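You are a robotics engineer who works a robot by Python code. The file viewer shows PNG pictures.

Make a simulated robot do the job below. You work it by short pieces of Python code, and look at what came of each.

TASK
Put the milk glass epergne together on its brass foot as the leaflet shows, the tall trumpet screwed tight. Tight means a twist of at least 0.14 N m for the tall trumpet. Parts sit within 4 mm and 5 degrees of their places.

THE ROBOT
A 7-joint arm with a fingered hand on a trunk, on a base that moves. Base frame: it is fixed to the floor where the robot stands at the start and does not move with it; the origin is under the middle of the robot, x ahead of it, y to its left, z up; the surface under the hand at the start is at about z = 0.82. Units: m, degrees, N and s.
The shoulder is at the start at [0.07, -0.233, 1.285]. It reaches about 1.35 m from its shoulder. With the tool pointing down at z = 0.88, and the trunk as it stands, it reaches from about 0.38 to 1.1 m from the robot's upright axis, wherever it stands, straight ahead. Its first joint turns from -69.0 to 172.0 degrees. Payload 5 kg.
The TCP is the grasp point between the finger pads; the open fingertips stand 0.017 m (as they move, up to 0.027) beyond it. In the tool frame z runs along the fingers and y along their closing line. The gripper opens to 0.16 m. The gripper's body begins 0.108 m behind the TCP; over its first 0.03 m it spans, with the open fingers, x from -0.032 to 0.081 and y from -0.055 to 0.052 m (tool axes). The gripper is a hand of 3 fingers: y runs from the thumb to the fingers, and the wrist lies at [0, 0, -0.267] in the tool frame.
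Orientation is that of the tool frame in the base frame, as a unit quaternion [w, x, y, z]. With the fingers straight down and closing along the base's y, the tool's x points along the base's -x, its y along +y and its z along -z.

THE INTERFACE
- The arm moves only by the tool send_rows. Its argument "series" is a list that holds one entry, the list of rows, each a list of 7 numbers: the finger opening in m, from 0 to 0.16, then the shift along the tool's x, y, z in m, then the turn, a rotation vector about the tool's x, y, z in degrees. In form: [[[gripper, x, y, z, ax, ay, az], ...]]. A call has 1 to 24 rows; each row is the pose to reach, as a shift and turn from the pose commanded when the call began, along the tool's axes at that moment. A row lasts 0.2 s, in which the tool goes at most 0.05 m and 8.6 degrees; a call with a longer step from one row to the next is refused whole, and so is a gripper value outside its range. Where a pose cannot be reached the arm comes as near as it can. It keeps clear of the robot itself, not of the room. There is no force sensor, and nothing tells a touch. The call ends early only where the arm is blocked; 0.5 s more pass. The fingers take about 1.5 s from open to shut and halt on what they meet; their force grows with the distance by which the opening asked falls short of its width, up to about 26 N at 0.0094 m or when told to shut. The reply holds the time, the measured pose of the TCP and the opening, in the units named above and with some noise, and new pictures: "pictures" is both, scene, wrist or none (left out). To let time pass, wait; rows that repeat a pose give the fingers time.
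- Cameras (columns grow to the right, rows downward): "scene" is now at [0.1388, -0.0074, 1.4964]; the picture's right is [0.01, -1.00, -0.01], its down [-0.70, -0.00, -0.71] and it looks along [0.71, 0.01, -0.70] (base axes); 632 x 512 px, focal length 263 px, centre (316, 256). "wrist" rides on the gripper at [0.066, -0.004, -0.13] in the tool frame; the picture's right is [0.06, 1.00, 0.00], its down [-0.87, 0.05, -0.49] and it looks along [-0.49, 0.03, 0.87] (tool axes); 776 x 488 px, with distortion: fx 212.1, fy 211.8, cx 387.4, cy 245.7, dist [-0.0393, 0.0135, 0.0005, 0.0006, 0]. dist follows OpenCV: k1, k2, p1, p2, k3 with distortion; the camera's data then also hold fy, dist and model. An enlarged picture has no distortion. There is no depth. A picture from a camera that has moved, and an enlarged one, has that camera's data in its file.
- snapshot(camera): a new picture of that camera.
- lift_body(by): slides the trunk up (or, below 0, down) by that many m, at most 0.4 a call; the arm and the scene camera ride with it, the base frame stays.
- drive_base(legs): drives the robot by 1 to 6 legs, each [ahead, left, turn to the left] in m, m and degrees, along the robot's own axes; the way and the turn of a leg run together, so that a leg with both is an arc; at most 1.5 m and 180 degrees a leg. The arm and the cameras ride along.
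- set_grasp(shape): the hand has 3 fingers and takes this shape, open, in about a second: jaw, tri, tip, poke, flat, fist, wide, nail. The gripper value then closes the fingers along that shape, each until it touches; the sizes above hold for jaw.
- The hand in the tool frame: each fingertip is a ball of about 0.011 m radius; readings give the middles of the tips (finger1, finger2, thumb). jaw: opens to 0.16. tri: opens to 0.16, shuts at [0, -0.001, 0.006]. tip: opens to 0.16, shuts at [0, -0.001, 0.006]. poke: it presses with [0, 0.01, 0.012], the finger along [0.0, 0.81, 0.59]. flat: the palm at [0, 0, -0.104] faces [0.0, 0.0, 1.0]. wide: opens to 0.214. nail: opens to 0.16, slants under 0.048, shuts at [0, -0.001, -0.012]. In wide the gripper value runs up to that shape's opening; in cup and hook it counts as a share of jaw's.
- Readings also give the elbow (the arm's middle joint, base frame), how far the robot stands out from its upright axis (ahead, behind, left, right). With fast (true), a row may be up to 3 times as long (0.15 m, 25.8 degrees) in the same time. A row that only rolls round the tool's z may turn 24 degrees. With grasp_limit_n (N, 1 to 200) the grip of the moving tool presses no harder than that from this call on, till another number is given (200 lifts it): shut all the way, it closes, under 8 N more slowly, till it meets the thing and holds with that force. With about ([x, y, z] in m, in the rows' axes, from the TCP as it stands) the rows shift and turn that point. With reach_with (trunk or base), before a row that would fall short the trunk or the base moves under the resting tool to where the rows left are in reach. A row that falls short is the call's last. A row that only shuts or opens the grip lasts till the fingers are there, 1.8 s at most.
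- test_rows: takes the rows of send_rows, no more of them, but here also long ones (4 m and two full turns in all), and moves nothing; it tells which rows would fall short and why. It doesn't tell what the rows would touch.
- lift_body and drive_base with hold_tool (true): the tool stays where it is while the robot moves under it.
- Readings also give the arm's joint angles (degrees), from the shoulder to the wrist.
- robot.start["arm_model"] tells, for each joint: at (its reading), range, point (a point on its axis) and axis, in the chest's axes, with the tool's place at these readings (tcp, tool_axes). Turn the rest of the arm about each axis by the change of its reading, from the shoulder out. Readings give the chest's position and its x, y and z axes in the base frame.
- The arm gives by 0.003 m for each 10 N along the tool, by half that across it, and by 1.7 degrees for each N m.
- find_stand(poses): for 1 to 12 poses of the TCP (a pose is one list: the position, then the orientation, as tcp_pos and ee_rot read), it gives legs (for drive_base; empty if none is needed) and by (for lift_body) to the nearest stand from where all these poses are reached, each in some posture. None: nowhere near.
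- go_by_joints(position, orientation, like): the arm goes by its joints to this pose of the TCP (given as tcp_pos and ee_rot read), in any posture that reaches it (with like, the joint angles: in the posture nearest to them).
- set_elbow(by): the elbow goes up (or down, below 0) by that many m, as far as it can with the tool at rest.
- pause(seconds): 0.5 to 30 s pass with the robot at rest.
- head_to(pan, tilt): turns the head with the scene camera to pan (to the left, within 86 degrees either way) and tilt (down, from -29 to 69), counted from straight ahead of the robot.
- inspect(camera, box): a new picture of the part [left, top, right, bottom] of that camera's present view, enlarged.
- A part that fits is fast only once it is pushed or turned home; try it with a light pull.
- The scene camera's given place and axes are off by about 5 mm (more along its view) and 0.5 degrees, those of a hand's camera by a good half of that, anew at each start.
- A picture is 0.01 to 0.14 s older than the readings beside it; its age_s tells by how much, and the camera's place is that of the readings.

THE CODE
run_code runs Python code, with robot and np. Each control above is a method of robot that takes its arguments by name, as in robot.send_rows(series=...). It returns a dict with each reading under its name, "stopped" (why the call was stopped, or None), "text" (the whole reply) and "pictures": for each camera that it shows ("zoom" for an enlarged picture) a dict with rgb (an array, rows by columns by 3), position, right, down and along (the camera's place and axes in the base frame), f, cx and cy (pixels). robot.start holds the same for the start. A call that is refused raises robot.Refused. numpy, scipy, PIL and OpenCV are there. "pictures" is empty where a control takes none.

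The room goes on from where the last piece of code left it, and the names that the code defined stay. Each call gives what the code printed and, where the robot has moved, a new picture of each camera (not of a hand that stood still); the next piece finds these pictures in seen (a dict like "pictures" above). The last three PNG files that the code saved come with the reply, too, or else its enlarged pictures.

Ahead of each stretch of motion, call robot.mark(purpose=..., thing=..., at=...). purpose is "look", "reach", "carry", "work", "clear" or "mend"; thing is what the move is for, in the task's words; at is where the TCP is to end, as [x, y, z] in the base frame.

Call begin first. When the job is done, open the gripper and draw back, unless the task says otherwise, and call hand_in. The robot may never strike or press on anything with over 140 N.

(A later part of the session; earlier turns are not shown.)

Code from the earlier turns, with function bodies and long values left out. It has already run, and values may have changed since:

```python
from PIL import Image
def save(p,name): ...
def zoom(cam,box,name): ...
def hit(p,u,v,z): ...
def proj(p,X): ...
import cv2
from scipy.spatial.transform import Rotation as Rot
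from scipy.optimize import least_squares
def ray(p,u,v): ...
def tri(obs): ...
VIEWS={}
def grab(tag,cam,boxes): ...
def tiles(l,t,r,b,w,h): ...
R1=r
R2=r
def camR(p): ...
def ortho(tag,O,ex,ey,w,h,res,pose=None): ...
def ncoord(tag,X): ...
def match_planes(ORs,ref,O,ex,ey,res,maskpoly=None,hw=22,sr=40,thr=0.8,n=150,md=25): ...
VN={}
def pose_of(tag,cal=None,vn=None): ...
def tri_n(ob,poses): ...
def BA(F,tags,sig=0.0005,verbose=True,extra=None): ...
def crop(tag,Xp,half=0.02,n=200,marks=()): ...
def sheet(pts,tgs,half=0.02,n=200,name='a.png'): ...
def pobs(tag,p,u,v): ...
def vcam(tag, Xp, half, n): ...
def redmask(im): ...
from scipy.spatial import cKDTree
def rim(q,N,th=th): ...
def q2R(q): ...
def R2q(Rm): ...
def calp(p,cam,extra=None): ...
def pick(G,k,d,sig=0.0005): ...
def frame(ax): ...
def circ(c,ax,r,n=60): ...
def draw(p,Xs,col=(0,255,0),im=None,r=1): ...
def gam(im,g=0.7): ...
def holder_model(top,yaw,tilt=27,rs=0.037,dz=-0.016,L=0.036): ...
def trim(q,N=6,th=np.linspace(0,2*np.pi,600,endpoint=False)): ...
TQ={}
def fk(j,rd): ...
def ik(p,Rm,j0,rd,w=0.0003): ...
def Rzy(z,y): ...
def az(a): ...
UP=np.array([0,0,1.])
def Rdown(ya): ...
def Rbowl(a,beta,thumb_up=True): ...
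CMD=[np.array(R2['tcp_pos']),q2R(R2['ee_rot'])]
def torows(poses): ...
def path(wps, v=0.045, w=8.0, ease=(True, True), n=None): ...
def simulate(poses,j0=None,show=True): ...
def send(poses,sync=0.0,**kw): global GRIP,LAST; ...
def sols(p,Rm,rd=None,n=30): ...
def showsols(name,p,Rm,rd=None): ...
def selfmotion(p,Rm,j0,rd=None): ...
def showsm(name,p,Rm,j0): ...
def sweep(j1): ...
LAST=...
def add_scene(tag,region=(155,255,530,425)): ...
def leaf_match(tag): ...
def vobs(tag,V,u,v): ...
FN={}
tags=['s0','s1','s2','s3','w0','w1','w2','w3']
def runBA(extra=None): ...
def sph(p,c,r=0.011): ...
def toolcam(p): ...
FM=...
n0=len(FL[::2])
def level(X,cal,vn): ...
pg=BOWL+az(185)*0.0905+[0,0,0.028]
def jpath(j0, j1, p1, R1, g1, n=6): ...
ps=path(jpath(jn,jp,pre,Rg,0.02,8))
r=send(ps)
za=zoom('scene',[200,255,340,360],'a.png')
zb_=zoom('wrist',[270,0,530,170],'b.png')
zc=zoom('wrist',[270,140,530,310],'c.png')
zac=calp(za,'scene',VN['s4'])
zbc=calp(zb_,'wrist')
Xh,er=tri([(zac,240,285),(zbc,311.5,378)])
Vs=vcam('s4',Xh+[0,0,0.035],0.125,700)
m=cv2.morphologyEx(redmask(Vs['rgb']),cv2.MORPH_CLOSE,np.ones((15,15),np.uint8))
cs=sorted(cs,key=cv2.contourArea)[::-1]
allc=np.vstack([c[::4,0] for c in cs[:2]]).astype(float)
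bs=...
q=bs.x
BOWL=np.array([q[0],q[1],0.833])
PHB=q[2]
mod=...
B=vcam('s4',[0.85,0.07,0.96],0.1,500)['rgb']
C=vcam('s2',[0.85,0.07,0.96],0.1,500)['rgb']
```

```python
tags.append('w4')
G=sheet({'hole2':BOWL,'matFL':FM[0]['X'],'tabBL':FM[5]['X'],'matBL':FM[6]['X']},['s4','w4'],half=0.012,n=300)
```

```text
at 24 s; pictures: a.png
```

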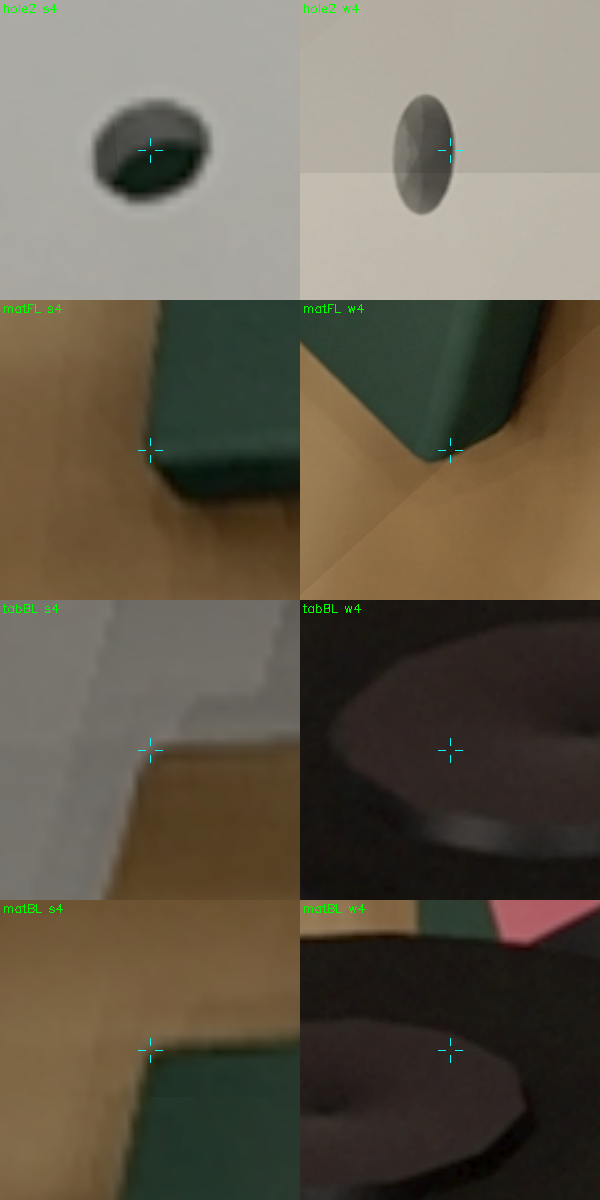

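```python
FN['hole2']=pick(G,'hole2',{'s4':(152,151),'w4':(124,154)},0.0003)
FM[0]['ob'].update(pick(G,'matFL',{'s4':(152,151),'w4':(131,157)})['ob'])
def level(X,cal,vn):
    zt=X[[n0+2,n0+3,n0+4,n0+5],2]; zm=X[[n0,n0+1,n0+6],2]; k=list(FN); m=n0+len(FM)
    return np.r_[(zt-zt.mean())/0.0004,(zm-zm.mean())/0.0004,(X[m+k.index('hole'),2]-X[m+k.index('hole2'),2])/0.0002]
runBA(level)
BOWL=FN['hole2']['X'].copy(); ROD=FN['rod']['X'].copy()
def simulate(poses,j0=None,show=True,every=3):
    j=np.array(LAST['joint angles'] if j0 is None else j0,float); mx=0
    for i,(p,Rm,g) in enumerate(poses):
        jn_,er=ik(p,Rm,j,LAST); dj=np.abs(jn_-j).max(); j=jn_
        if show and (i%every==0 or i==len(poses)-1 or dj>14 or er>0.005): print(i,p.round(3),j.round(0),'dj',round(dj),'err',round(er,3),'elb',fk(j,LAST)[2][3].round(2),'wr',fk(j,LAST)[2][5].round(2))
    return j
Rg=Rbowl(186.3,34,True); pg=BOWL+az(186.3)*0.0905+[0,0,0.028]
pre=pg-Rg[:,2]*0.045-Rg[:,1]*0.001
print(CMD[0],pre,pg)
ps=path([(pre,Rg,0.02)],v=0.015)+[(pre+(pg-pre)*s,Rg,0.02) for s in (0.3,0.6,0.85,1)]
j=simulate(ps,every=1)
print(robot.test_rows(series=[torows(ps)])['text'])
```

```text
hole2 [0.8263 0.2506 0.8363] {'s4': 0.66, 'w4': 0.66}
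matFL [0.6937 0.4171 0.8292] {'s4': 0.46, 'w4': 0.46}
scene [0.8527 3.1219 4.4796] [-0.5421 -0.0099 -0.1232] sd [1.1034 1.1371 1.7991] [0.0561 0.0958 0.0917]
wrist [ 0.4598 -0.4223 -3.2484] [-0.0879  0.2795  0.0134] sd [0.7887 1.16   1.5062] [0.0578 0.0687 0.1072]
s0 [0.07 0.07 0.1 ] [-0.018 -0.005  0.008] med err mrad 0.1025383491069454
s1 [-0.14  0.16 -0.1 ] [-0.009  0.003 -0.008] med err mrad 0.07459746306996219
s2 [-0.17 -0.17  0.3 ] [ 0.001  0.009 -0.01 ] med err mrad 0.09105705979334597
s3 [ 0.19  0.05 -0.07] [-0.001 -0.008 -0.006] med err mrad 0.08386112590895749
w0 [-0.44  0.4  -1.11] [-0.068 -0.01  -0.037] med err mrad 0.09852395737301507
w1 [-0.08 -0.09  0.37] [-0.026 -0.014  0.018] med err mrad 0.16141930022642487
w2 [ 0.37  0.04 -0.38] [ 0.046  0.064 -0.063] med err mrad 0.1190494557363151
w3 [-0.01 -0.14  0.89] [ 0.022 -0.019  0.036] med err mrad 0.22379724586354635
s4 [ 0.07 -0.01 -0.17] [0.005 0.001 0.011] med err mrad 0.061167142740233674
w4 [ 0.2  -0.24  0.05] [0.018 0.007 0.048] med err mrad 0.03458148237088526
hole [0.8381 0.3114 0.8348]
C [0.6103 0.0528 0.8735]
R [0.606  0.0162 0.8569]
L [0.581  0.075  0.8567]
B [0.6444 0.0673 0.8571]
rod [ 0.9463 -0.3478  0.9614]
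hole2 [0.8276 0.2506 0.8349]
mat/table [array([0.6942, 0.418 , 0.8279]), array([ 0.7346, -0.0487,  0.8282]), array([ 0.5225, -0.6642,  0.8179]), array([ 1.0994, -0.6391,  0.8177]), array([0.4725, 0.4727, 0.818 ]), array([1.0492, 0.498 , 0.8181]), array([0.9608, 0.4414, 0.8284])]
[0.7043 0.3002 0.8937] [0.7011 0.2367 0.8889] [0.7376 0.2407 0.8629]
0 [0.704 0.295 0.893] [  55.   -0. -110.   99.  -25.  -96.  -48.] dj 1 err 0.0 elb [ 0.64 -0.19  1.19] wr [0.48 0.28 1.04]
1 [0.704 0.286 0.893] [  55.    0. -110.  100.  -25.  -96.  -48.] dj 1 err 0.0 elb [ 0.64 -0.2   1.19] wr [0.48 0.27 1.04]
2 [0.703 0.274 0.892] [  56.    1. -111.  101.  -25.  -96.  -47.] dj 1 err 0.0 elb [ 0.65 -0.21  1.2 ] wr [0.48 0.25 1.04]
3 [0.702 0.262 0.891] [  56.    2. -112.  102.  -25.  -96.  -47.] dj 1 err 0.0 elb [ 0.65 -0.22  1.2 ] wr [0.48 0.24 1.04]
4 [0.702 0.25  0.89 ] [  57.    3. -113.  103.  -25.  -96.  -46.] dj 1 err 0.0 elb [ 0.65 -0.23  1.21] wr [0.48 0.23 1.04]
5 [0.701 0.241 0.889] [  57.    4. -114.  104.  -25.  -96.  -45.] dj 1 err 0.0 elb [ 0.66 -0.23  1.21] wr [0.48 0.22 1.04]
6 [0.701 0.237 0.889] [  58.    4. -114.  105.  -25.  -95.  -45.] dj 0 err 0.0 elb [ 0.66 -0.24  1.21] wr [0.48 0.21 1.04]
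7 [0.712 0.238 0.881] [  58.    4. -115.  103.  -24.  -94.  -44.] dj 2 err 0.0 elb [ 0.66 -0.23  1.22] wr [0.49 0.21 1.03]
8 [0.723 0.239 0.873] [  59.    3. -116.  102.  -24.  -92.  -44.] dj 2 err 0.0 elb [ 0.67 -0.23  1.22] wr [0.5  0.21 1.02]
9 [0.732 0.24  0.867] [  60.    3. -116.  100.  -24.  -91.  -43.] dj 1 err 0.0 elb [ 0.67 -0.23  1.23] wr [0.51 0.22 1.02]
10 [0.738 0.241 0.863] [  60.    3. -117.   99.  -24.  -90.  -43.] dj 1 err 0.0 elb [ 0.67 -0.22  1.23] wr [0.52 0.22 1.01]
every row is in reach
fingertips at the last pose, as now bent (base frame): [[0.733, 0.225, 0.843], [0.73, 0.255, 0.843], [0.754, 0.243, 0.878]]
at 24 s; pictures: scene, wrist
```

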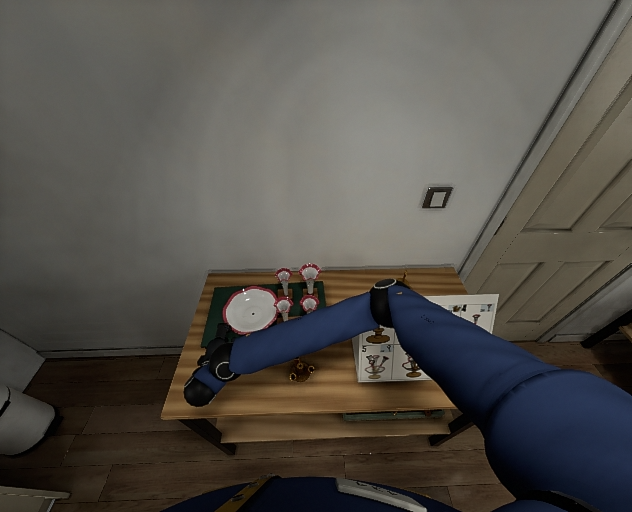

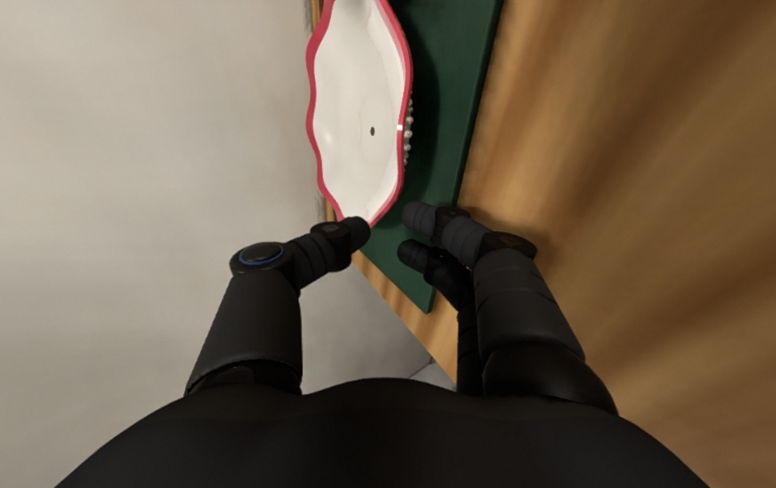

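```python
MOUNT=[]
def addmount(r,p):
    Rt=q2R(r['ee_rot']); tp=np.array(r['tcp_pos']); MOUNT.append(np.r_[Rt.T@(p['position']-tp),Rot.from_matrix(Rt.T@camR(p)).as_rotvec()])
addmount(robot.start,VIEWS['w0'][0]);addmount(R1,VIEWS['w1'][0]);addmount(R2,VIEWS['w2'][0]);addmount(LAST,VIEWS['w4'][0])
print(np.array(MOUNT))
Mr=Rot.from_rotvec(np.array(MOUNT)[:,3:]).mean().as_matrix(); Mp=np.array([0.066,-0.004,-0.130]); print(Mr.T)
def toolpose(p=None):
    # tool pose: mean of the TCP reading and of the wrist camera's reported pose
    p=p or robot.snapshot(camera='wrist')['pictures']['wrist']
    Rc=camR(p)@Mr.T; pc=p['position']-Rc@Mp
    Rm=Rot.from_matrix([Rc,q2R(LAST['ee_rot'])]).mean().as_matrix()
    return 0.5*(pc+np.array(LAST['tcp_pos'])),Rm,pc
tp_,Rt_,pc=toolpose(); print(tp_,pc,LAST['tcp_pos'],np.degrees(Rot.from_matrix(Rt_@CMD[1].T).as_rotvec()))
CMD[0],CMD[1]=tp_,Rt_
ps=path([(pre+[-0.002,0.012,0.001],Rg,0.02),(pre+Rg[:,2]*0.008,Rg,0.02),(pg,Rg,0.02)],v=0.016)
robot.mark(purpose='reach',thing='bowl',at=[float(v) for v in pg])
r=send(ps)
zc=zoom('wrist',[270,140,530,310],'c.png')
```

```text
[[ 0.0667 -0.0044 -0.1278 -0.4112 -0.3843  1.4736]
 [ 0.0687 -0.0049 -0.1298 -0.4119 -0.3863  1.4724]
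 [ 0.0685 -0.0045 -0.1298 -0.4118 -0.3878  1.4742]
 [ 0.0667 -0.0029 -0.1305 -0.415  -0.383   1.4718]]
[[ 0.0622  0.9981 -0.0015]
 [-0.8695  0.0534 -0.4911]
 [-0.4901  0.0319  0.8711]]
[0.7031 0.3029 0.8944] [0.7025 0.3025 0.8939] [0.7037, 0.3033, 0.8949] [ 0.1892 -0.0942  0.2985]
t 25.8 tcp [0.7347, 0.2372, 0.865] dev mm [-2.9 -3.5  2.1] deg [-0.29  0.71 -0.47] w 0.0204 j [58.3, 3.3, -114.2, 99.4, -25.3, -91.0, -44.2] stopped None
at 26 s; pictures: scene, wrist, c.png
```

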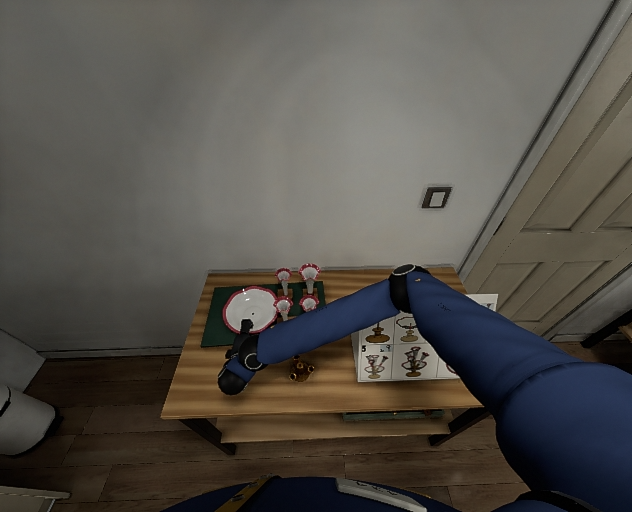

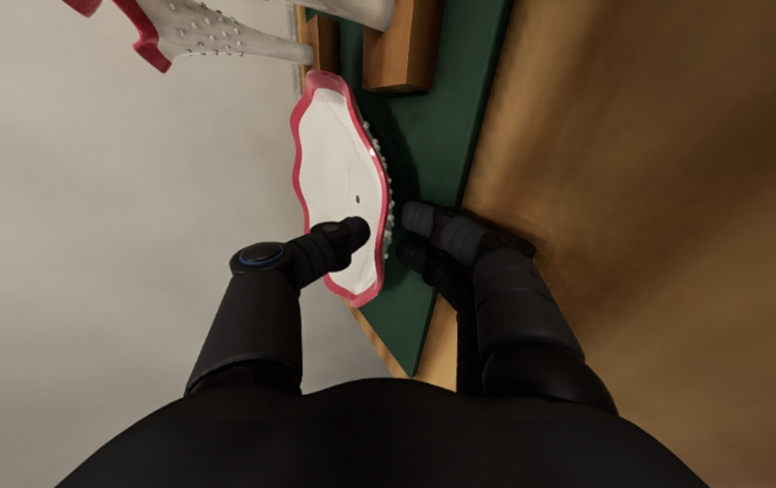

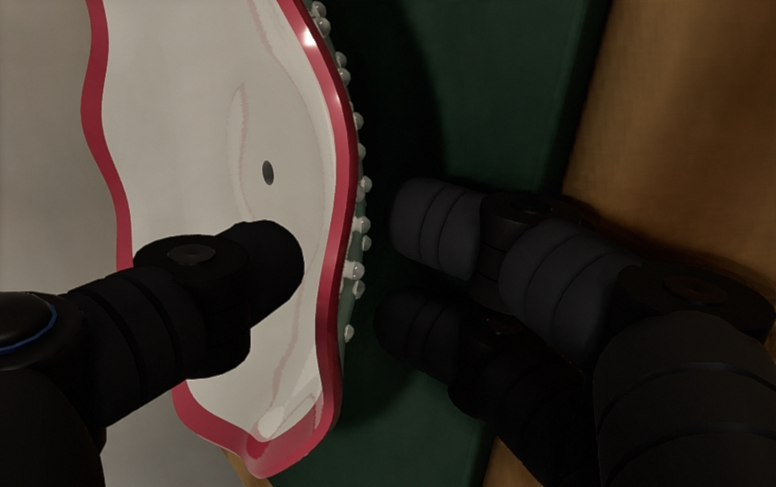

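```python
print(r['text'])
tp_,Rt_,pc=toolpose(); print(tp_,pc,np.degrees(Rot.from_matrix(Rt_@CMD[1].T).as_rotvec()))
def bowlmodel(c,ph,Rb=np.eye(3)):
    a=rim([0,0,0.0367,0.1069,0.0039,0,ph],8)[::15]; b=rim([0,0,0.0332,0.0965,0.0027,0,ph],8)[::15]
    return [c+x@Rb.T for x in (a,b,circ([0,0,0],UP,0.0047,20))]
zcc=calp(zc,'wrist')
Image.fromarray(draw(zcc,bowlmodel(BOWL,PHB),im=gam(zc['rgb']))).save('a.png')
zs_=zoom('scene',[205,275,305,356],'b.png'); zsc=calp(zs_,'scene')
Image.fromarray(draw(zsc,bowlmodel(BOWL,PHB)+[sph(zsc,tp_+Rt_@np.array(c)) for c in r['fingertips']],im=gam(zs_['rgb']))).save('b.png')
print('rim in tool',Rt_.T@(BOWL+az(186.3)*0.105+[0,0,0.039]-tp_))
```

```text
t: 25.8
tcp_pos: [0.7347, 0.2372, 0.865]
ee_rot: [-0.343, 0.658, -0.593, 0.312]
width: 0.0204
shape: jaw
fingertips: [[0.0158, 0.0199, 0.0052], [-0.0149, 0.0185, 0.0048], [-0.0007, -0.0223, 0.0052]]
joint angles: [58.3, 3.3, -114.2, 99.4, -25.3, -91.0, -44.2]
elbow: [0.6578, -0.2332, 1.2159]
joints allow a turn about the tool's z of: [300.0, -180.0]
trunk travel left (down, up): [-0.915, 0.025]
robot x, y, heading: [0.1235, -0.003, 0.2]
stands out: [0.649, 0.28, 0.28, 0.322]
chest position: [0.1243, -0.0034, 1.5237]
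chest axes: [[1.0, -0.0006, -0.0024], [0.0006, 1.0, 0.0018], [0.0024, -0.0018, 1.0]]
head pan, tilt: [0.5, 44.5]
[0.7347 0.2371 0.8649] [0.7348 0.237  0.8648] [-0.2932  0.7135 -0.4068]
rim in tool [-0.0031 -0.001  -0.0144]
at 26 s; pictures: a.png, b.png
```

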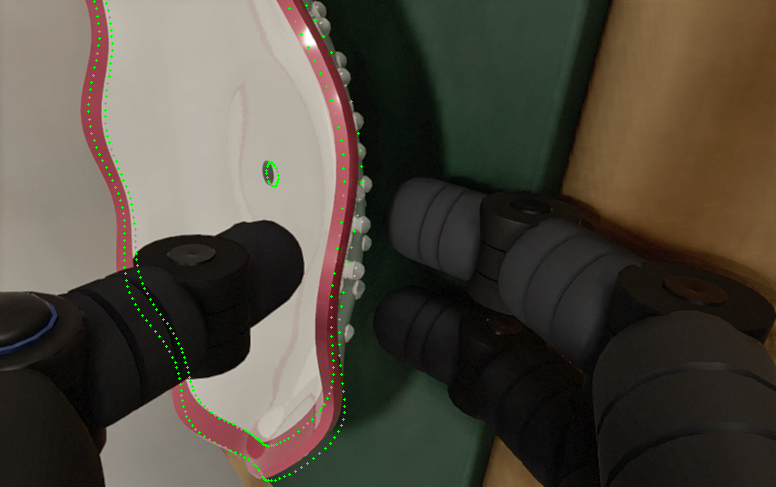

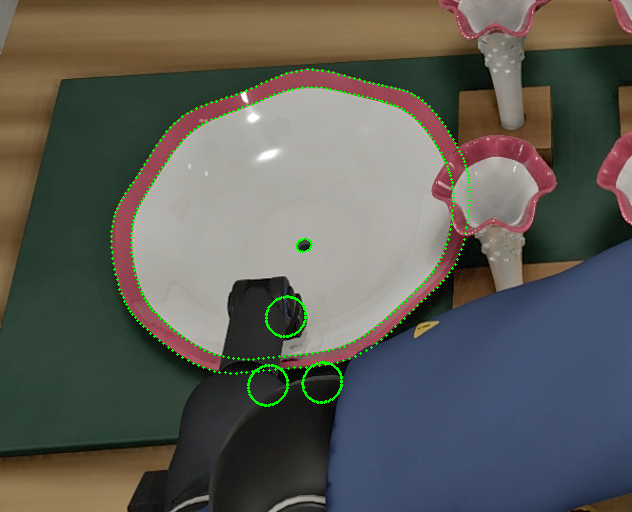

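```python
robot.mark(purpose='reach',thing='bowl',at=[float(v) for v in pg])
r=send([(CMD[0].copy(),CMD[1].copy(),0.0)]); print(r['fingertips'])
zc=zoom('wrist',[270,60,530,310],'c.png'); zcc=calp(zc,'wrist')
Image.fromarray(draw(zcc,bowlmodel(BOWL,PHB),im=gam(zc['rgb']))).save('c.png')
zs_=zoom('scene',[205,275,305,356],'b.png'); zsc=calp(zs_,'scene')
Image.fromarray(draw(zsc,bowlmodel(BOWL,PHB),im=gam(zs_['rgb']))).save('b.png')
```

```text
t 27.1 tcp [0.7394, 0.2383, 0.862] dev mm [ 1.8 -2.4 -0.9] deg [-0.15  0.1  -0.5 ] w 0.001 j [59.1, 2.8, -115.5, 99.0, -24.8, -91.0, -43.2] stopped None
[[0.0148, 0.0097, 0.0051], [-0.0147, 0.0099, 0.006], [-0.0001, -0.0115, 0.0038]]
at 27 s; pictures: scene, wrist, c.png, b.png
```

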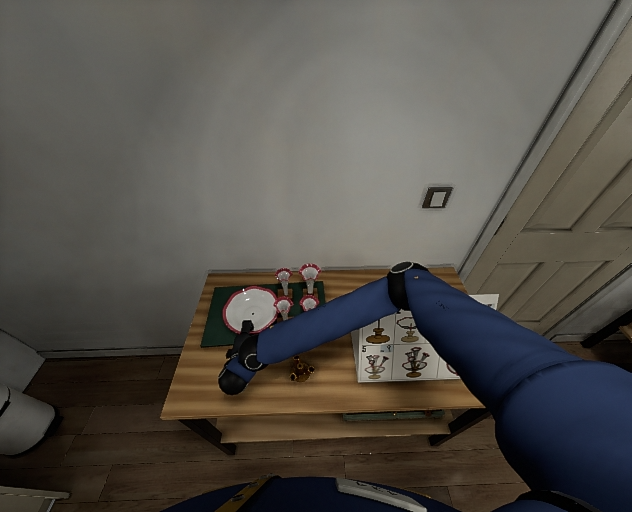

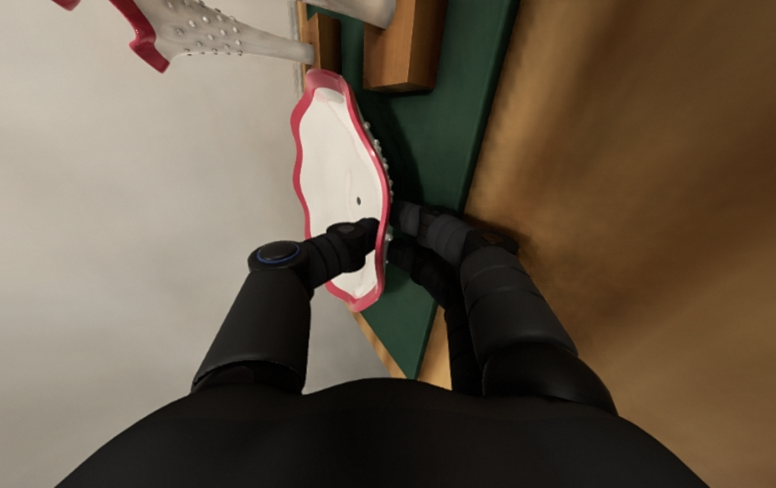

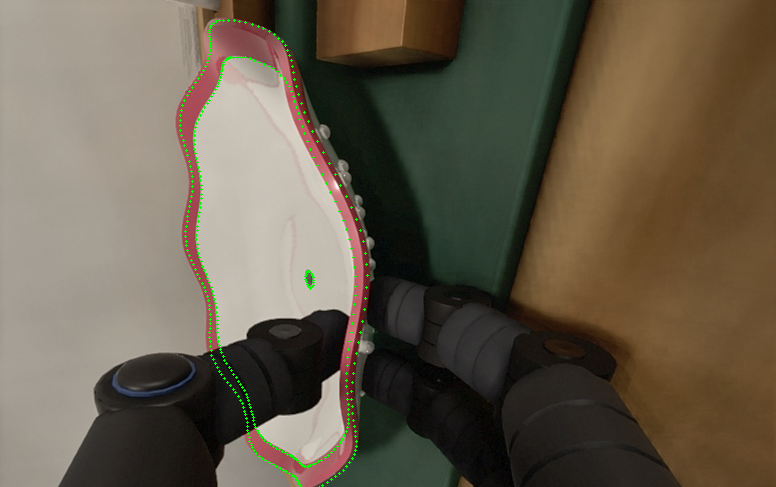

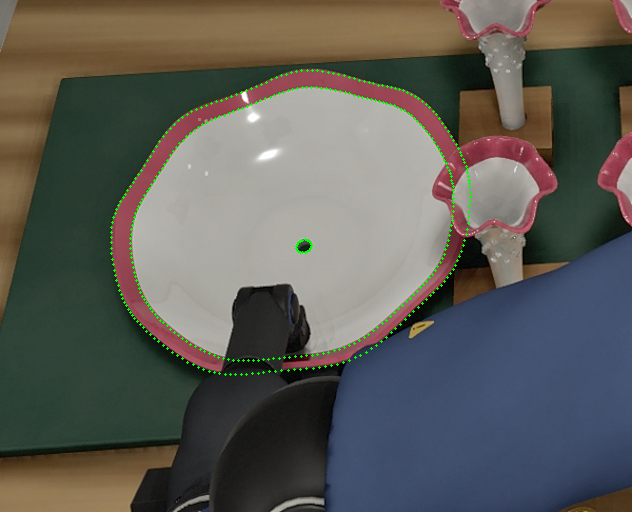

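```python
dW=np.array([-0.0032,-0.0003,0.002])  # shift of early estimates after calibration
TPOS={k:TQ[k][:3]+dW for k in TQ}; TPOS['T']=np.array([0.9225,0.0272,0.981])
def trumpet_pts(top,ax,R,L):
    return np.vstack([circ(top-np.array(ax)*L*s,ax,0.008+(R-0.008)*(1-s)**2.5,24) for s in np.linspace(0,1,10)])
Lb=[np.array([0.578,-0.138,0.82]),np.array([0.594,-0.562,0.82]),np.array([0.748,-0.556,1.092]),np.array([0.732,-0.132,1.092])]
OBS={'leaf':np.array([(Lb[0]*(1-a)+Lb[1]*a)*(1-b)+(Lb[3]*(1-a)+Lb[2]*a)*b for a in np.linspace(0,1,44) for b in np.linspace(0,1,32)])}
for k in TPOS: OBS[k]=trumpet_pts(TPOS[k]+[0,0,0.004],UP,0.043 if k=='T' else 0.034,0.15)
OBS['rod']=np.array([ROD-UP*s for s in np.linspace(0,0.14,15)])
OBS['holder']=np.vstack(holder_model(FN['C']['X'],23.2))
def hand_spheres(g):
    S=[]; h=g/2
    for x,sg,r0 in ((0.015,1,0.011),(-0.015,1,0.011),(0,-1,0.012)):
        kn=max(0.046,0.04+0.42*h); pts=[(h+r0,0.006,r0),(h+r0,-0.016,r0+0.002),(kn,-0.055,0.017),(0.038,-0.11,0.017)]
        for a,b in zip(pts,pts[1:]):
            for s in (0,0.33,0.66): S.append([x,sg*(a[0]*(1-s)+b[0]*s),a[1]*(1-s)+b[1]*s,a[2]*(1-s)+b[2]*s])
    for y in (-0.025,0,0.025): S.append([0,y,-0.135,0.037])
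    S+=[[0.066,0,-0.135,0.024],[-0.05,0,-0.15,0.025],[0,0,-0.18,0.042],[0,0,-0.22,0.045],[0,0,-0.267,0.06]]
    return np.array(S)
def clearance(poses,held=None,skip=(),j0=None,verbose=True):
    j=np.array(LAST['joint angles'] if j0 is None else j0,float); trees={k:cKDTree(v) for k,v in OBS.items() if k not in skip}; worst={}; dmax=0; ermax=0
    for i,(p,Rm,g) in enumerate(poses):
        jn_,er=ik(p,Rm,j,LAST); dmax=max(dmax,np.abs(jn_-j).max()); ermax=max(ermax,er); j=jn_; pj=fk(j,LAST)[2]
        S=hand_spheres(g); parts={'hand':np.c_[p+S[:,:3]@Rm.T,S[:,3]]}
        parts['arm']=np.array([[*(pj[3]*(1-s)+pj[4]*s),0.065 if s in(0,1) else 0.055] for s in np.linspace(0,1,12)]+[[*(pj[5]+(pj[5]-pj[4])*0.6),0.055]])
        if held is not None: parts['held']=np.c_[p+held@Rm.T,np.zeros(len(held))]
        for pn,A in parts.items():
            ds={k:(t.query(A[:,:3])[0]-A[:,3]).min() for k,t in trees.items()}
            ds['wall']=(1.072-0.044*A[:,1]-A[:,0]-A[:,3]).min(); ds['table']=(A[:,2]-A[:,3]-0.819).min()
            for k,d in ds.items():
                if d<worst.get((pn,k),(9,))[0]: worst[pn,k]=(d,i)
    if verbose: print('rows',len(poses),'max dj',round(dmax,1),'err',round(ermax,4),'end j',j.round(0),'|',', '.join(f'{a}-{b} {d*1000:.0f}@{i}' for (a,b),(d,i) in sorted(worst.items(),key=lambda x:x[1][0]) if d<0.08))
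    return j
tp_,Rt_,pc=toolpose(); CMD[0],CMD[1]=tp_,Rt_
HOLE_T=Rt_.T@(BOWL-tp_); RB_T=Rt_.T.copy()
bowl_pts=np.vstack([circ([0,0,z],UP,r_,48) for r_,z in ((0.107,0.04),(0.107,0.033),(0.085,0.019),(0.06,0.004),(0.036,-0.006))])
held=HOLE_T+bowl_pts@RB_T.T
def bowlpose(c,yaw,g=0.0):
    Rm=Rot.from_euler('z',yaw,degrees=True).as_matrix()@RB_T.T
    return (np.array(c)-Rm@HOLE_T,Rm,g)
print(HOLE_T)
W=[bowlpose(BOWL+[-0.002,0.004,0.02],2),bowlpose(BOWL+[-0.005,0.03,0.09],14),bowlpose(BOWL+[0.0,0.02,0.20],30),bowlpose([0.88,0.10,1.10],55),bowlpose([0.935,-0.15,1.09],78),bowlpose(ROD+[0,0,0.05],84)]
ps=path(W,v=0.04,w=6); clearance(ps,held); simulate(ps,every=2)
clearance([bowlpose(ROD+[0,0,z],84) for z in (0.05,0,-0.04,-0.072)],held,j0=[86,53,-125,65,-25,65,-145])
print(robot.test_rows(series=[torows(ps[:24])])['text'])
```

```text
[-0.004  -0.0281  0.0892]
rows 26 max dj 13.8 err 0.0002 end j [  95.   52. -146.   69.   11.   64. -117.] | held-table 25@0, held-FL 27@0, held-wall 31@22, hand-table 34@0, held-BL 37@0, arm-wall 52@25, held-rod 56@24, hand-wall 57@25, hand-FL 67@4, hand-leaf 72@12, arm-leaf 78@0
0 [0.737 0.238 0.877] [  60.    4. -115.  101.  -25.  -90.  -43.] dj 2 err 0.0 elb [ 0.67 -0.23  1.23] wr [0.52 0.21 1.03]
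2 [0.739 0.246 0.938] [  68.    5. -117.  109.  -27.  -84.  -45.] dj 5 err 0.0 elb [ 0.71 -0.25  1.3 ] wr [0.53 0.18 1.09]
4 [0.746 0.237 1.012] [  79.    8. -120.  117.  -26.  -76.  -46.] dj 6 err 0.0 elb [ 0.74 -0.28  1.4 ] wr [0.55 0.13 1.16]
6 [0.763 0.203 1.073] [  93.   12. -130.  123.   -5.  -63.  -60.] dj 14 err 0.0 elb [ 0.75 -0.32  1.53] wr [0.59 0.07 1.22]
8 [0.792 0.139 1.105] [  99.   23. -136.  125.    7.  -47.  -76.] dj 8 err 0.0 elb [ 0.72 -0.42  1.58] wr [ 0.64 -0.02  1.25]
10 [0.82  0.069 1.122] [ 103.   32. -140.  124.   11.  -29.  -85.] dj 9 err 0.0 elb [ 0.68 -0.5   1.61] wr [ 0.69 -0.11  1.27]
12 [ 0.848 -0.002  1.127] [ 107.   39. -144.  120.   12.  -11.  -92.] dj 9 err 0.0 elb [ 0.63 -0.56  1.63] wr [ 0.75 -0.2   1.28]
14 [ 0.878 -0.074  1.125] [ 109.   43. -147.  113.   11.    5.  -97.] dj 8 err 0.0 elb [ 0.6  -0.6   1.63] wr [ 0.8  -0.28  1.27]
16 [ 0.905 -0.146  1.122] [ 109.   47. -147.  105.    9.   20. -102.] dj 8 err 0.0 elb [ 0.58 -0.63  1.62] wr [ 0.85 -0.36  1.27]
18 [ 0.926 -0.22   1.118] [ 108.   49. -147.   96.    7.   35. -107.] dj 7 err 0.0 elb [ 0.56 -0.64  1.61] wr [ 0.89 -0.44  1.27]
20 [ 0.938 -0.295  1.106] [ 106.   51. -147.   88.    6.   46. -112.] dj 5 err 0.0 elb [ 0.55 -0.65  1.6 ] wr [ 0.92 -0.52  1.26]
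22 [ 0.946 -0.366  1.077] [ 102.   52. -147.   79.    8.   55. -115.] dj 5 err 0.0 elb [ 0.55 -0.66  1.57] wr [ 0.94 -0.59  1.23]
24 [ 0.95  -0.426  1.045] [  96.   52. -146.   71.   10.   62. -117.] dj 4 err 0.0 elb [ 0.56 -0.66  1.54] wr [ 0.95 -0.65  1.19]
25 [ 0.95  -0.437  1.038] [  95.   52. -146.   69.   11.   64. -117.] dj 2 err 0.0 elb [ 0.56 -0.66  1.53] wr [ 0.95 -0.66  1.19]
rows 4 max dj 5.0 err 0.0 end j [  75.   49. -120.   56.  -19.   65. -144.] | held-wall 34@0, held-rod 36@3, hand-wall 57@0, held-table 64@3, hand-rod 66@3, arm-wall 67@0, hand-table 73@3
every row is in reach
fingertips at the last pose, as now bent (base frame): [[0.966, -0.4, 1.048], [0.936, -0.4, 1.048], [0.951, -0.39, 1.066]]
at 27 s; pictures: scene, wrist
```

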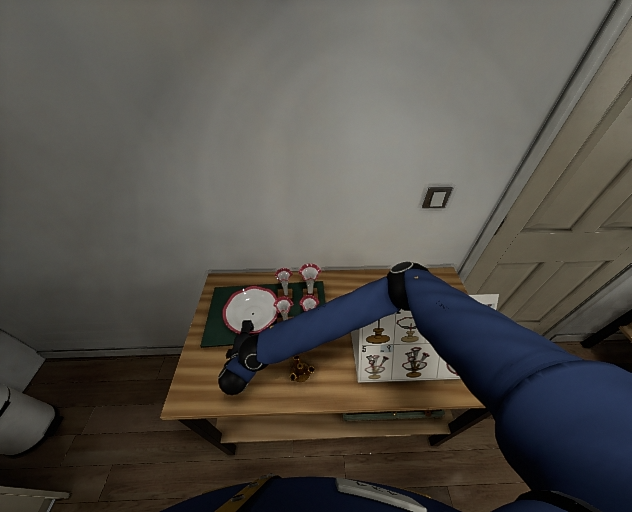

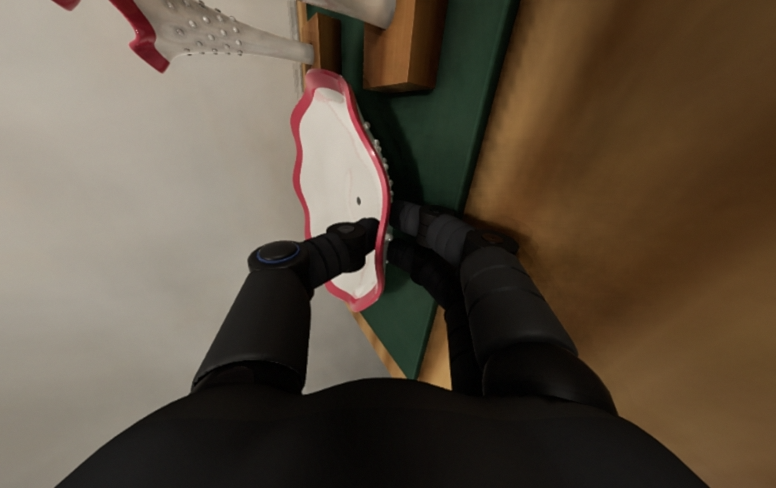

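```python
robot.mark(purpose='carry',thing='bowl',at=[float(v) for v in bowlpose(ROD+[0,0,-0.07],84)[0]])
ps=path([bowlpose(BOWL+[-0.001,0.002,0.012],1),bowlpose(BOWL+[-0.003,0.014,0.045],6)],v=0.012,w=2)
r=send(ps); print(r['fingertips'],r['elbow'])
tp_,Rt_,pc=toolpose()
mod=bowlmodel(tp_+Rt_@HOLE_T,PHB,Rt_@RB_T)
zc=zoom('wrist',[270,60,530,330],'c.png'); zcc=calp(zc,'wrist')
Image.fromarray(draw(zcc,mod,im=gam(zc['rgb']))).save('c.png')
zs_=zoom('scene',[195,265,305,356],'b.png'); zsc=calp(zs_,'scene')
Image.fromarray(draw(zsc,mod,im=gam(zs_['rgb']))).save('b.png')
```

```text
t 28.9 tcp [0.7371, 0.243, 0.9069] dev mm [-0.6  0.5  0.3] deg [ 0.16  0.33 -0.03] w 0.0 j [62.5, 4.7, -114.4, 105.0, -27.1, -88.7, -45.0] stopped None
[[0.0148, 0.0097, 0.0051], [-0.0147, 0.0099, 0.006], [0.0003, -0.0132, 0.0048]] [0.6813, -0.2451, 1.2512]
at 29 s; pictures: scene, wrist, c.png, b.png
```

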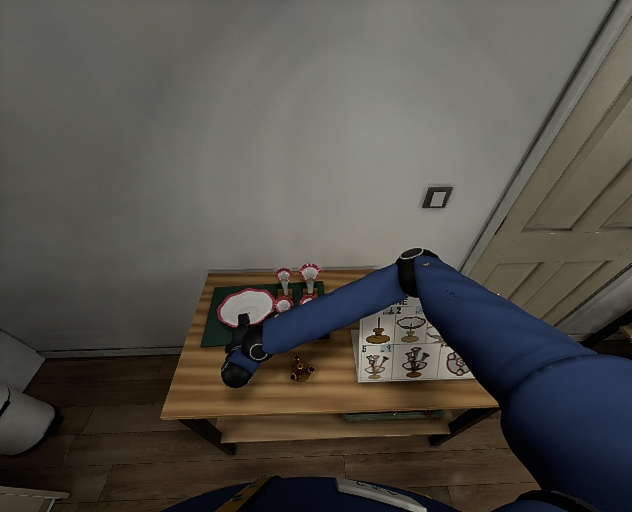

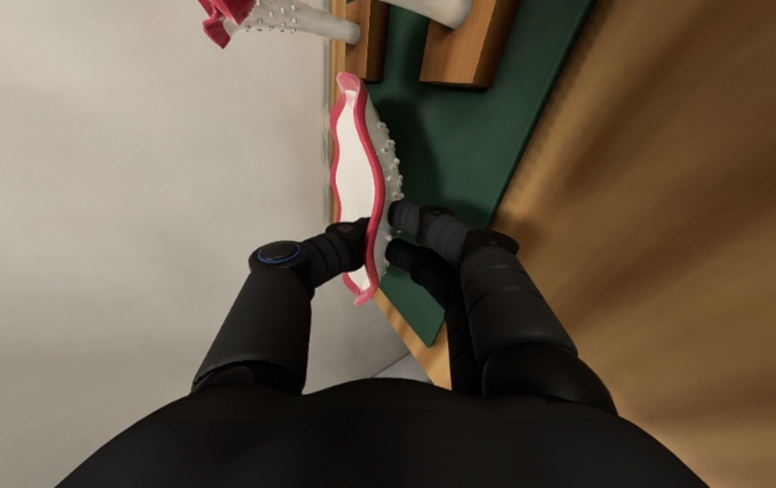

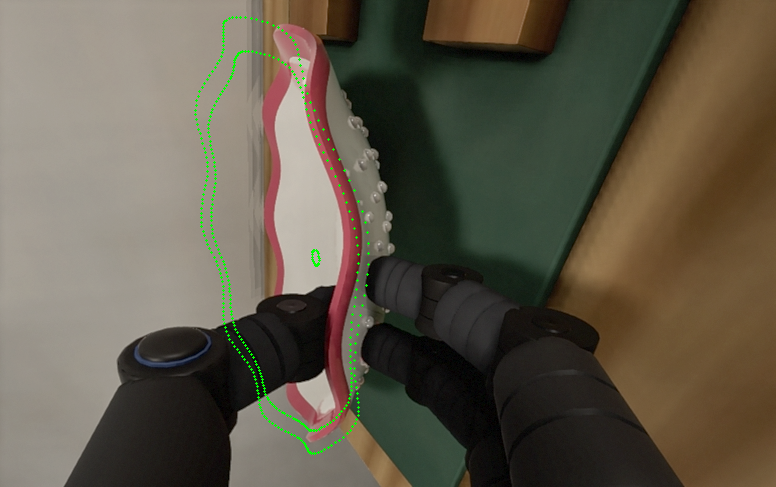

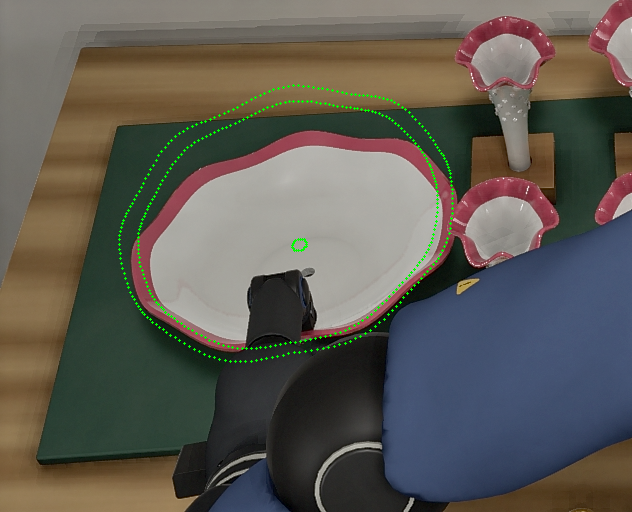

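```python
TH=np.linspace(0,2*np.pi,720,endpoint=False)
RIM_O=rim([0,0,0.0367,0.1069,0.0039,0,PHB],8,TH); RIM_I=rim([0,0,0.0332,0.0965,0.0027,0,PHB],8,TH)
def rededges(p,close=5):
    m=cv2.morphologyEx(redmask(p['rgb']),cv2.MORPH_CLOSE,np.ones((close,close),np.uint8))
    m=cv2.morphologyEx(m,cv2.MORPH_OPEN,np.ones((3,3),np.uint8))
    cs,_=cv2.findContours(m,cv2.RETR_LIST,cv2.CHAIN_APPROX_NONE)
    return np.vstack([c[::3,0] for c in cs if len(c)>60]).astype(float)
def fitbowl(views,c0,R0,holes=(),gate=25):
    E=[rededges(v) for v in views]; x=np.zeros(6)
    def model(x): 
        Rm=Rot.from_rotvec(x[3:]).as_matrix()@R0; return c0+x[:3],Rm
    for g,fs in ((gate*2,6),(gate,3),(8,1.5)):
        c,Rm=model(x); Xm=c+np.vstack([RIM_O,RIM_I])@Rm.T
        Es=[e[cKDTree(proj(v,Xm)).query(e)[0]<g] for v,e in zip(views,E)]
        def f(x):
            c,Rm=model(x); Xm=c+np.vstack([RIM_O,RIM_I])@Rm.T
            out=[cKDTree(proj(v,Xm)).query(e)[0] for v,e in zip(views,Es)]
            for v,uv in holes: out+= [proj(v,c)-np.array(uv)]*40
            return np.concatenate(out)
        s=least_squares(f,x,loss='cauchy',f_scale=fs,x_scale=[.001]*3+[.01]*3); x=s.x
    c,Rm=model(x); print('bowl',c,'axis',Rm[:,2],'tilt',np.degrees(np.arccos(Rm[2,2])).round(2),'med px',np.median(np.abs(s.fun)).round(2))
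    return c,Rm
Rd=Rot.from_rotvec(-Rt_[:,0]*np.radians(17)).as_matrix()
R0=Rd@Rt_@RB_T; print(R0[:,2]); c0=tp_+Rd@Rt_@HOLE_T
cb,Rb=fitbowl([zsc,zcc],c0,R0,holes=[(zsc,(308,272))])
mod=bowlmodel(cb,PHB,Rb)
Image.fromarray(draw(zcc,mod,im=gam(zc['rgb']))).save('c.png'); Image.fromarray(draw(zsc,mod,im=gam(zs_['rgb']))).save('b.png')
prof=np.vstack([circ([0,0,z],UP,r_,48) for r_,z in ((0.03,-0.0065),(0.036,-0.0065),(0.045,-0.002),(0.06,0.005),(0.085,0.019))])
print('lowest',(cb+prof@Rb.T)[:,2].reshape(5,-1).min(1),'hole in tool',Rt_.T@(cb-tp_),'rot in tool',np.degrees(Rot.from_matrix(Rt_.T@Rb@RB_T.T).as_rotvec()))
zd=zoom('wrist',[350,110,470,260],'a.png'); Image.fromarray(gam(zd['rgb'],0.5)).save('a.png')
```

```text
[0.2911 0.0569 0.955 ]
bowl [0.8155 0.2618 0.858 ] axis [0.258  0.0394 0.9653] tilt 15.13 med px 0.77
lowest [0.8439 0.8423 0.8443 0.8472 0.8542] hole in tool [-0.0023 -0.0057  0.0948] rot in tool [-14.8606   0.3119   0.8218]
at 29 s; pictures: c.png, b.png, a.png
```

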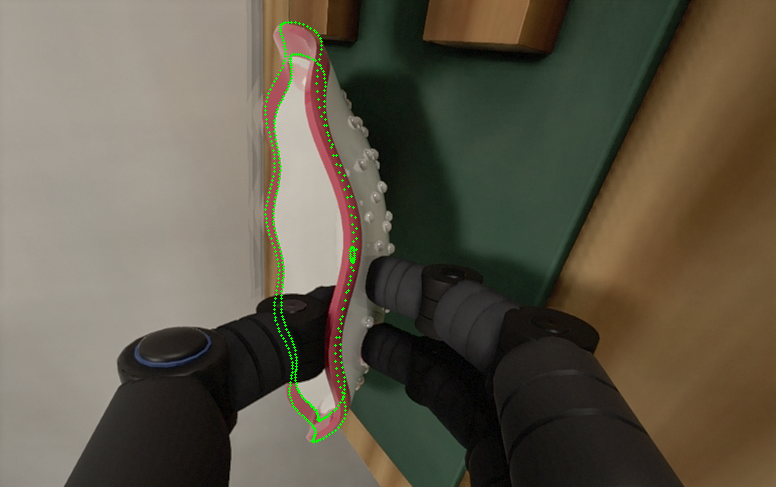

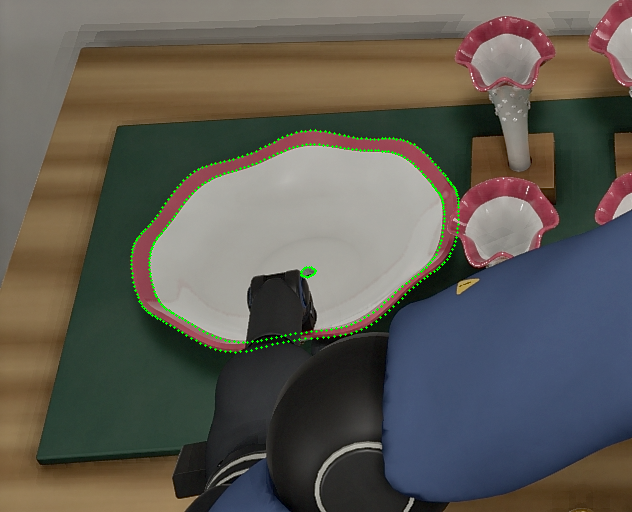

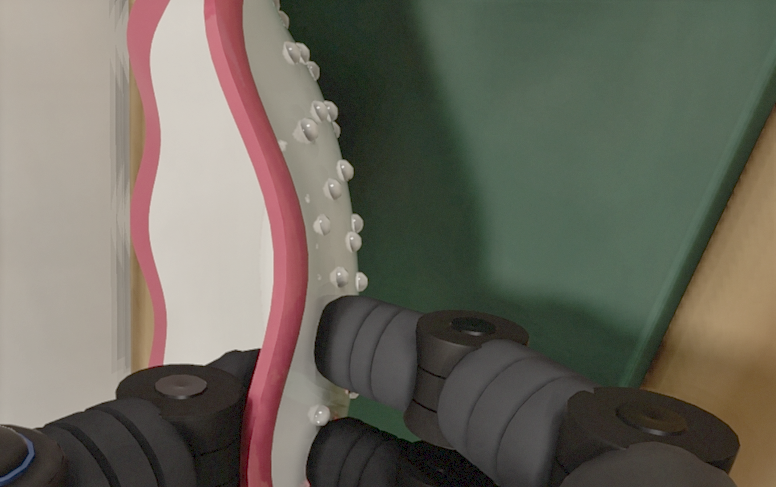

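```python
HOLE_T=Rt_.T@(cb-tp_); RB_T=Rt_.T@Rb; held=HOLE_T+bowl_pts@RB_T.T
def bowlpose2(c,azh,lev=1.0,g=0.0):
    # hand at azimuth azh from the bowl centre; lev=1: bowl level, 0: hand pitched as at the grasp
    Rm=Rbowl(azh,34,True); ax=Rm@RB_T[:,2]; v=np.cross(ax,UP); v*=np.arcsin(np.linalg.norm(v))/np.linalg.norm(v)
    Rm=Rot.from_rotvec(v*lev).as_matrix()@Rm
    return (np.array(c)-Rm@HOLE_T,Rm,g)
AZF=266
W=[bowlpose2(cb+[0,0.018,0.07],201,0.1),bowlpose2(cb+[0.01,0.01,0.19],218,0.35),bowlpose2([0.875,0.10,1.11],242,0.7),bowlpose2([0.93,-0.15,1.095],262,0.95),bowlpose2(ROD+[0,0,0.06],AZF,1.03)]
ps=path(W,v=0.04,w=5); j=clearance(ps,held); simulate(ps,every=3)
dn=[bowlpose2(ROD+[0,0,z],AZF,1.03) for z in (0.04,0.02,0,-0.02,-0.04,-0.072)]
clearance(dn,held,j0=j); simulate(dn,j,every=1)
print(robot.test_rows(series=[torows(ps[::2]+dn)])['text'])
```

```text
rows 26 max dj 21.4 err 0.0004 end j [  80.   55. -132.   63.   36.   70.  -97.] | held-wall 33@23, held-FL 34@2, held-table 39@0, held-BL 41@2, hand-leaf 60@12, held-rod 64@24, arm-wall 71@25, hand-wall 75@25, hand-FL 76@2, hand-table 77@0
0 [0.738 0.245 0.921] [  65.    5. -116.  107.  -27.  -87.  -44.] dj 2 err 0.0 elb [ 0.69 -0.24  1.27] wr [0.52 0.19 1.07]
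3 [0.743 0.243 1.019] [  81.    5. -123.  117.  -24.  -79.  -42.] dj 8 err 0.0 elb [ 0.75 -0.25  1.42] wr [0.54 0.14 1.16]
5 [0.756 0.222 1.082] [ 102.   -1. -141.  123.    2.  -70.  -46.] dj 17 err 0.0 elb [ 0.75 -0.19  1.61] wr [0.57 0.08 1.21]
6 [0.766 0.205 1.099] [ 103.    2. -147.  124.   23.  -64.  -66.] dj 21 err 0.0 elb [ 0.75 -0.23  1.63] wr [0.59 0.05 1.23]
7 [0.779 0.174 1.114] [ 102.   11. -147.  125.   31.  -55.  -82.] dj 16 err 0.0 elb [ 0.74 -0.32  1.61] wr [0.61 0.   1.24]
9 [0.805 0.104 1.134] [ 102.   25. -147.  125.   31.  -37.  -93.] dj 9 err 0.0 elb [ 0.7  -0.45  1.6 ] wr [ 0.66 -0.09  1.25]
12 [ 0.844 -0.004  1.143] [ 104.   41. -147.  119.   26.   -8. -100.] dj 9 err 0.0 elb [ 0.63 -0.58  1.6 ] wr [ 0.73 -0.22  1.25]
15 [ 0.884 -0.112  1.137] [ 104.   49. -147.  109.   23.   16. -102.] dj 8 err 0.0 elb [ 0.57 -0.64  1.59] wr [ 0.81 -0.35  1.24]
18 [ 0.916 -0.222  1.125] [ 101.   52. -147.   94.   25.   39. -103.] dj 7 err 0.0 elb [ 0.55 -0.66  1.57] wr [ 0.87 -0.47  1.22]
21 [ 0.933 -0.332  1.097] [  95.   55. -144.   81.   30.   54. -101.] dj 5 err 0.0 elb [ 0.54 -0.67  1.53] wr [ 0.9  -0.58  1.19]
24 [ 0.941 -0.427  1.053] [  82.   55. -134.   65.   35.   68.  -97.] dj 5 err 0.0 elb [ 0.53 -0.68  1.46] wr [ 0.92 -0.68  1.14]
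25 [ 0.942 -0.439  1.047] [  80.   55. -132.   63.   36.   70.  -97.] dj 2 err 0.0 elb [ 0.53 -0.67  1.45] wr [ 0.92 -0.69  1.13]
rows 6 max dj 5.1 err 0.0001 end j [  62.   48. -117.   45.   36.   76. -100.] | held-wall 34@0, held-rod 36@5, hand-table 53@5, held-table 64@5, arm-leaf 69@5, arm-wall 70@5, hand-rod 70@5, hand-wall 75@0
0 [ 0.942 -0.439  1.027] [  78.   54. -130.   60.   36.   71.  -97.] dj 3 err 0.0 elb [ 0.53 -0.67  1.43] wr [ 0.92 -0.69  1.11]
1 [ 0.942 -0.439  1.007] [  75.   54. -128.   58.   37.   71.  -98.] dj 3 err 0.0 elb [ 0.53 -0.66  1.41] wr [ 0.92 -0.69  1.09]
2 [ 0.942 -0.439  0.987] [  72.   52. -126.   56.   37.   72.  -98.] dj 3 err 0.0 elb [ 0.53 -0.66  1.39] wr [ 0.92 -0.69  1.07]
3 [ 0.942 -0.439  0.967] [  69.   51. -123.   53.   37.   73.  -98.] dj 3 err 0.0 elb [ 0.54 -0.65  1.37] wr [ 0.92 -0.69  1.05]
4 [ 0.942 -0.439  0.947] [  66.   50. -121.   50.   37.   74.  -99.] dj 3 err 0.0 elb [ 0.54 -0.64  1.35] wr [ 0.92 -0.69  1.03]
5 [ 0.942 -0.439  0.915] [  62.   48. -117.   45.   36.   76. -100.] dj 5 err 0.0 elb [ 0.54 -0.62  1.32] wr [ 0.92 -0.69  1.  ]
every row is in reach
fingertips at the last pose, as now bent (base frame): [[0.959, -0.437, 0.904], [0.929, -0.435, 0.903], [0.944, -0.43, 0.926]]
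at 29 s; pictures: scene, wrist
```

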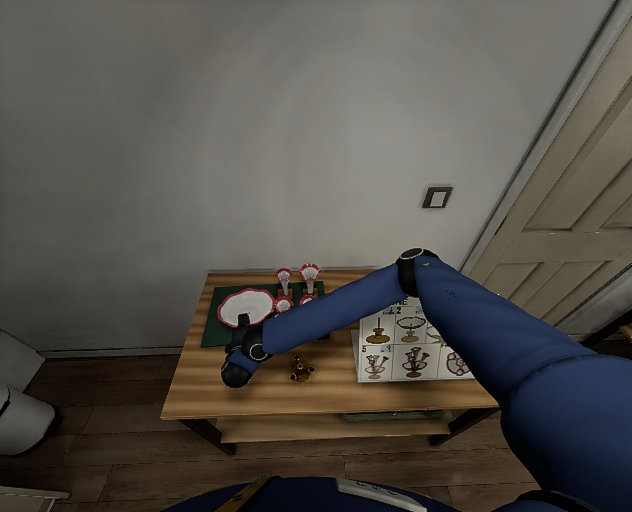

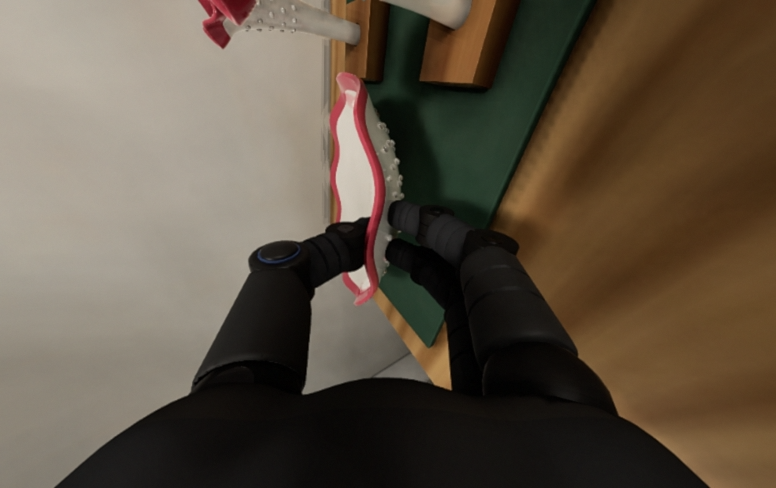

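```python
W=[bowlpose2(cb+[0,0.022,0.06],201,0.05),bowlpose2(cb+[0.005,0.03,0.15],215,0.2),bowlpose2(cb+[0.025,-0.01,0.225],230,0.45)]
ps=path(W,v=0.022,w=3.5); j=clearance(ps,held); simulate(ps,every=3)
t=robot.test_rows(series=[torows(ps)])['text']; print(t)
if t.startswith('every'):
    r=send(ps); print(r['fingertips'],r['elbow'])
```

```text
rows 14 max dj 12.3 err 0.0002 end j [ 104.   11. -147.  124.   29.  -49.  -81.] | held-table 32@0, held-FL 36@0, held-BL 47@4, hand-table 71@0, hand-FL 76@5
0 [0.738 0.245 0.915] [  64.    5. -116.  106.  -27.  -88.  -44.] dj 2 err 0.0 elb [ 0.69 -0.24  1.27] wr [0.52 0.2  1.06]
3 [0.74  0.252 0.971] [  73.    5. -119.  112.  -27.  -82.  -44.] dj 4 err 0.0 elb [ 0.72 -0.25  1.34] wr [0.53 0.17 1.12]
6 [0.748 0.246 1.031] [  88.    3. -129.  118.  -17.  -74.  -43.] dj 6 err 0.0 elb [ 0.75 -0.23  1.48] wr [0.55 0.13 1.17]
9 [0.763 0.227 1.082] [ 104.   -2. -146.  122.   14.  -65.  -55.] dj 12 err 0.0 elb [ 0.74 -0.19  1.63] wr [0.59 0.08 1.21]
12 [0.783 0.189 1.118] [ 104.   10. -147.  124.   29.  -51.  -79.] dj 4 err 0.0 elb [ 0.74 -0.3   1.63] wr [0.63 0.01 1.24]
13 [0.786 0.184 1.122] [ 104.   11. -147.  124.   29.  -49.  -81.] dj 2 err 0.0 elb [ 0.74 -0.32  1.63] wr [0.63 0.   1.24]
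every row is in reach
fingertips at the last pose, as now bent (base frame): [[0.798, 0.175, 1.111], [0.775, 0.194, 1.11], [0.793, 0.192, 1.131]]
t 32.2 tcp [0.7856, 0.1855, 1.1212] dev mm [-0.7  1.5 -0.3] deg [-0.59 -0.13  0.19] w 0.0 j [102.6, 12.2, -144.3, 124.3, 25.7, -50.0, -81.1] stopped None
[[0.015, 0.0101, 0.0053], [-0.0147, 0.0099, 0.006], [0.0003, -0.0132, 0.0048]] [0.7381, -0.3282, 1.6149]
at 32 s; pictures: scene, wrist
```

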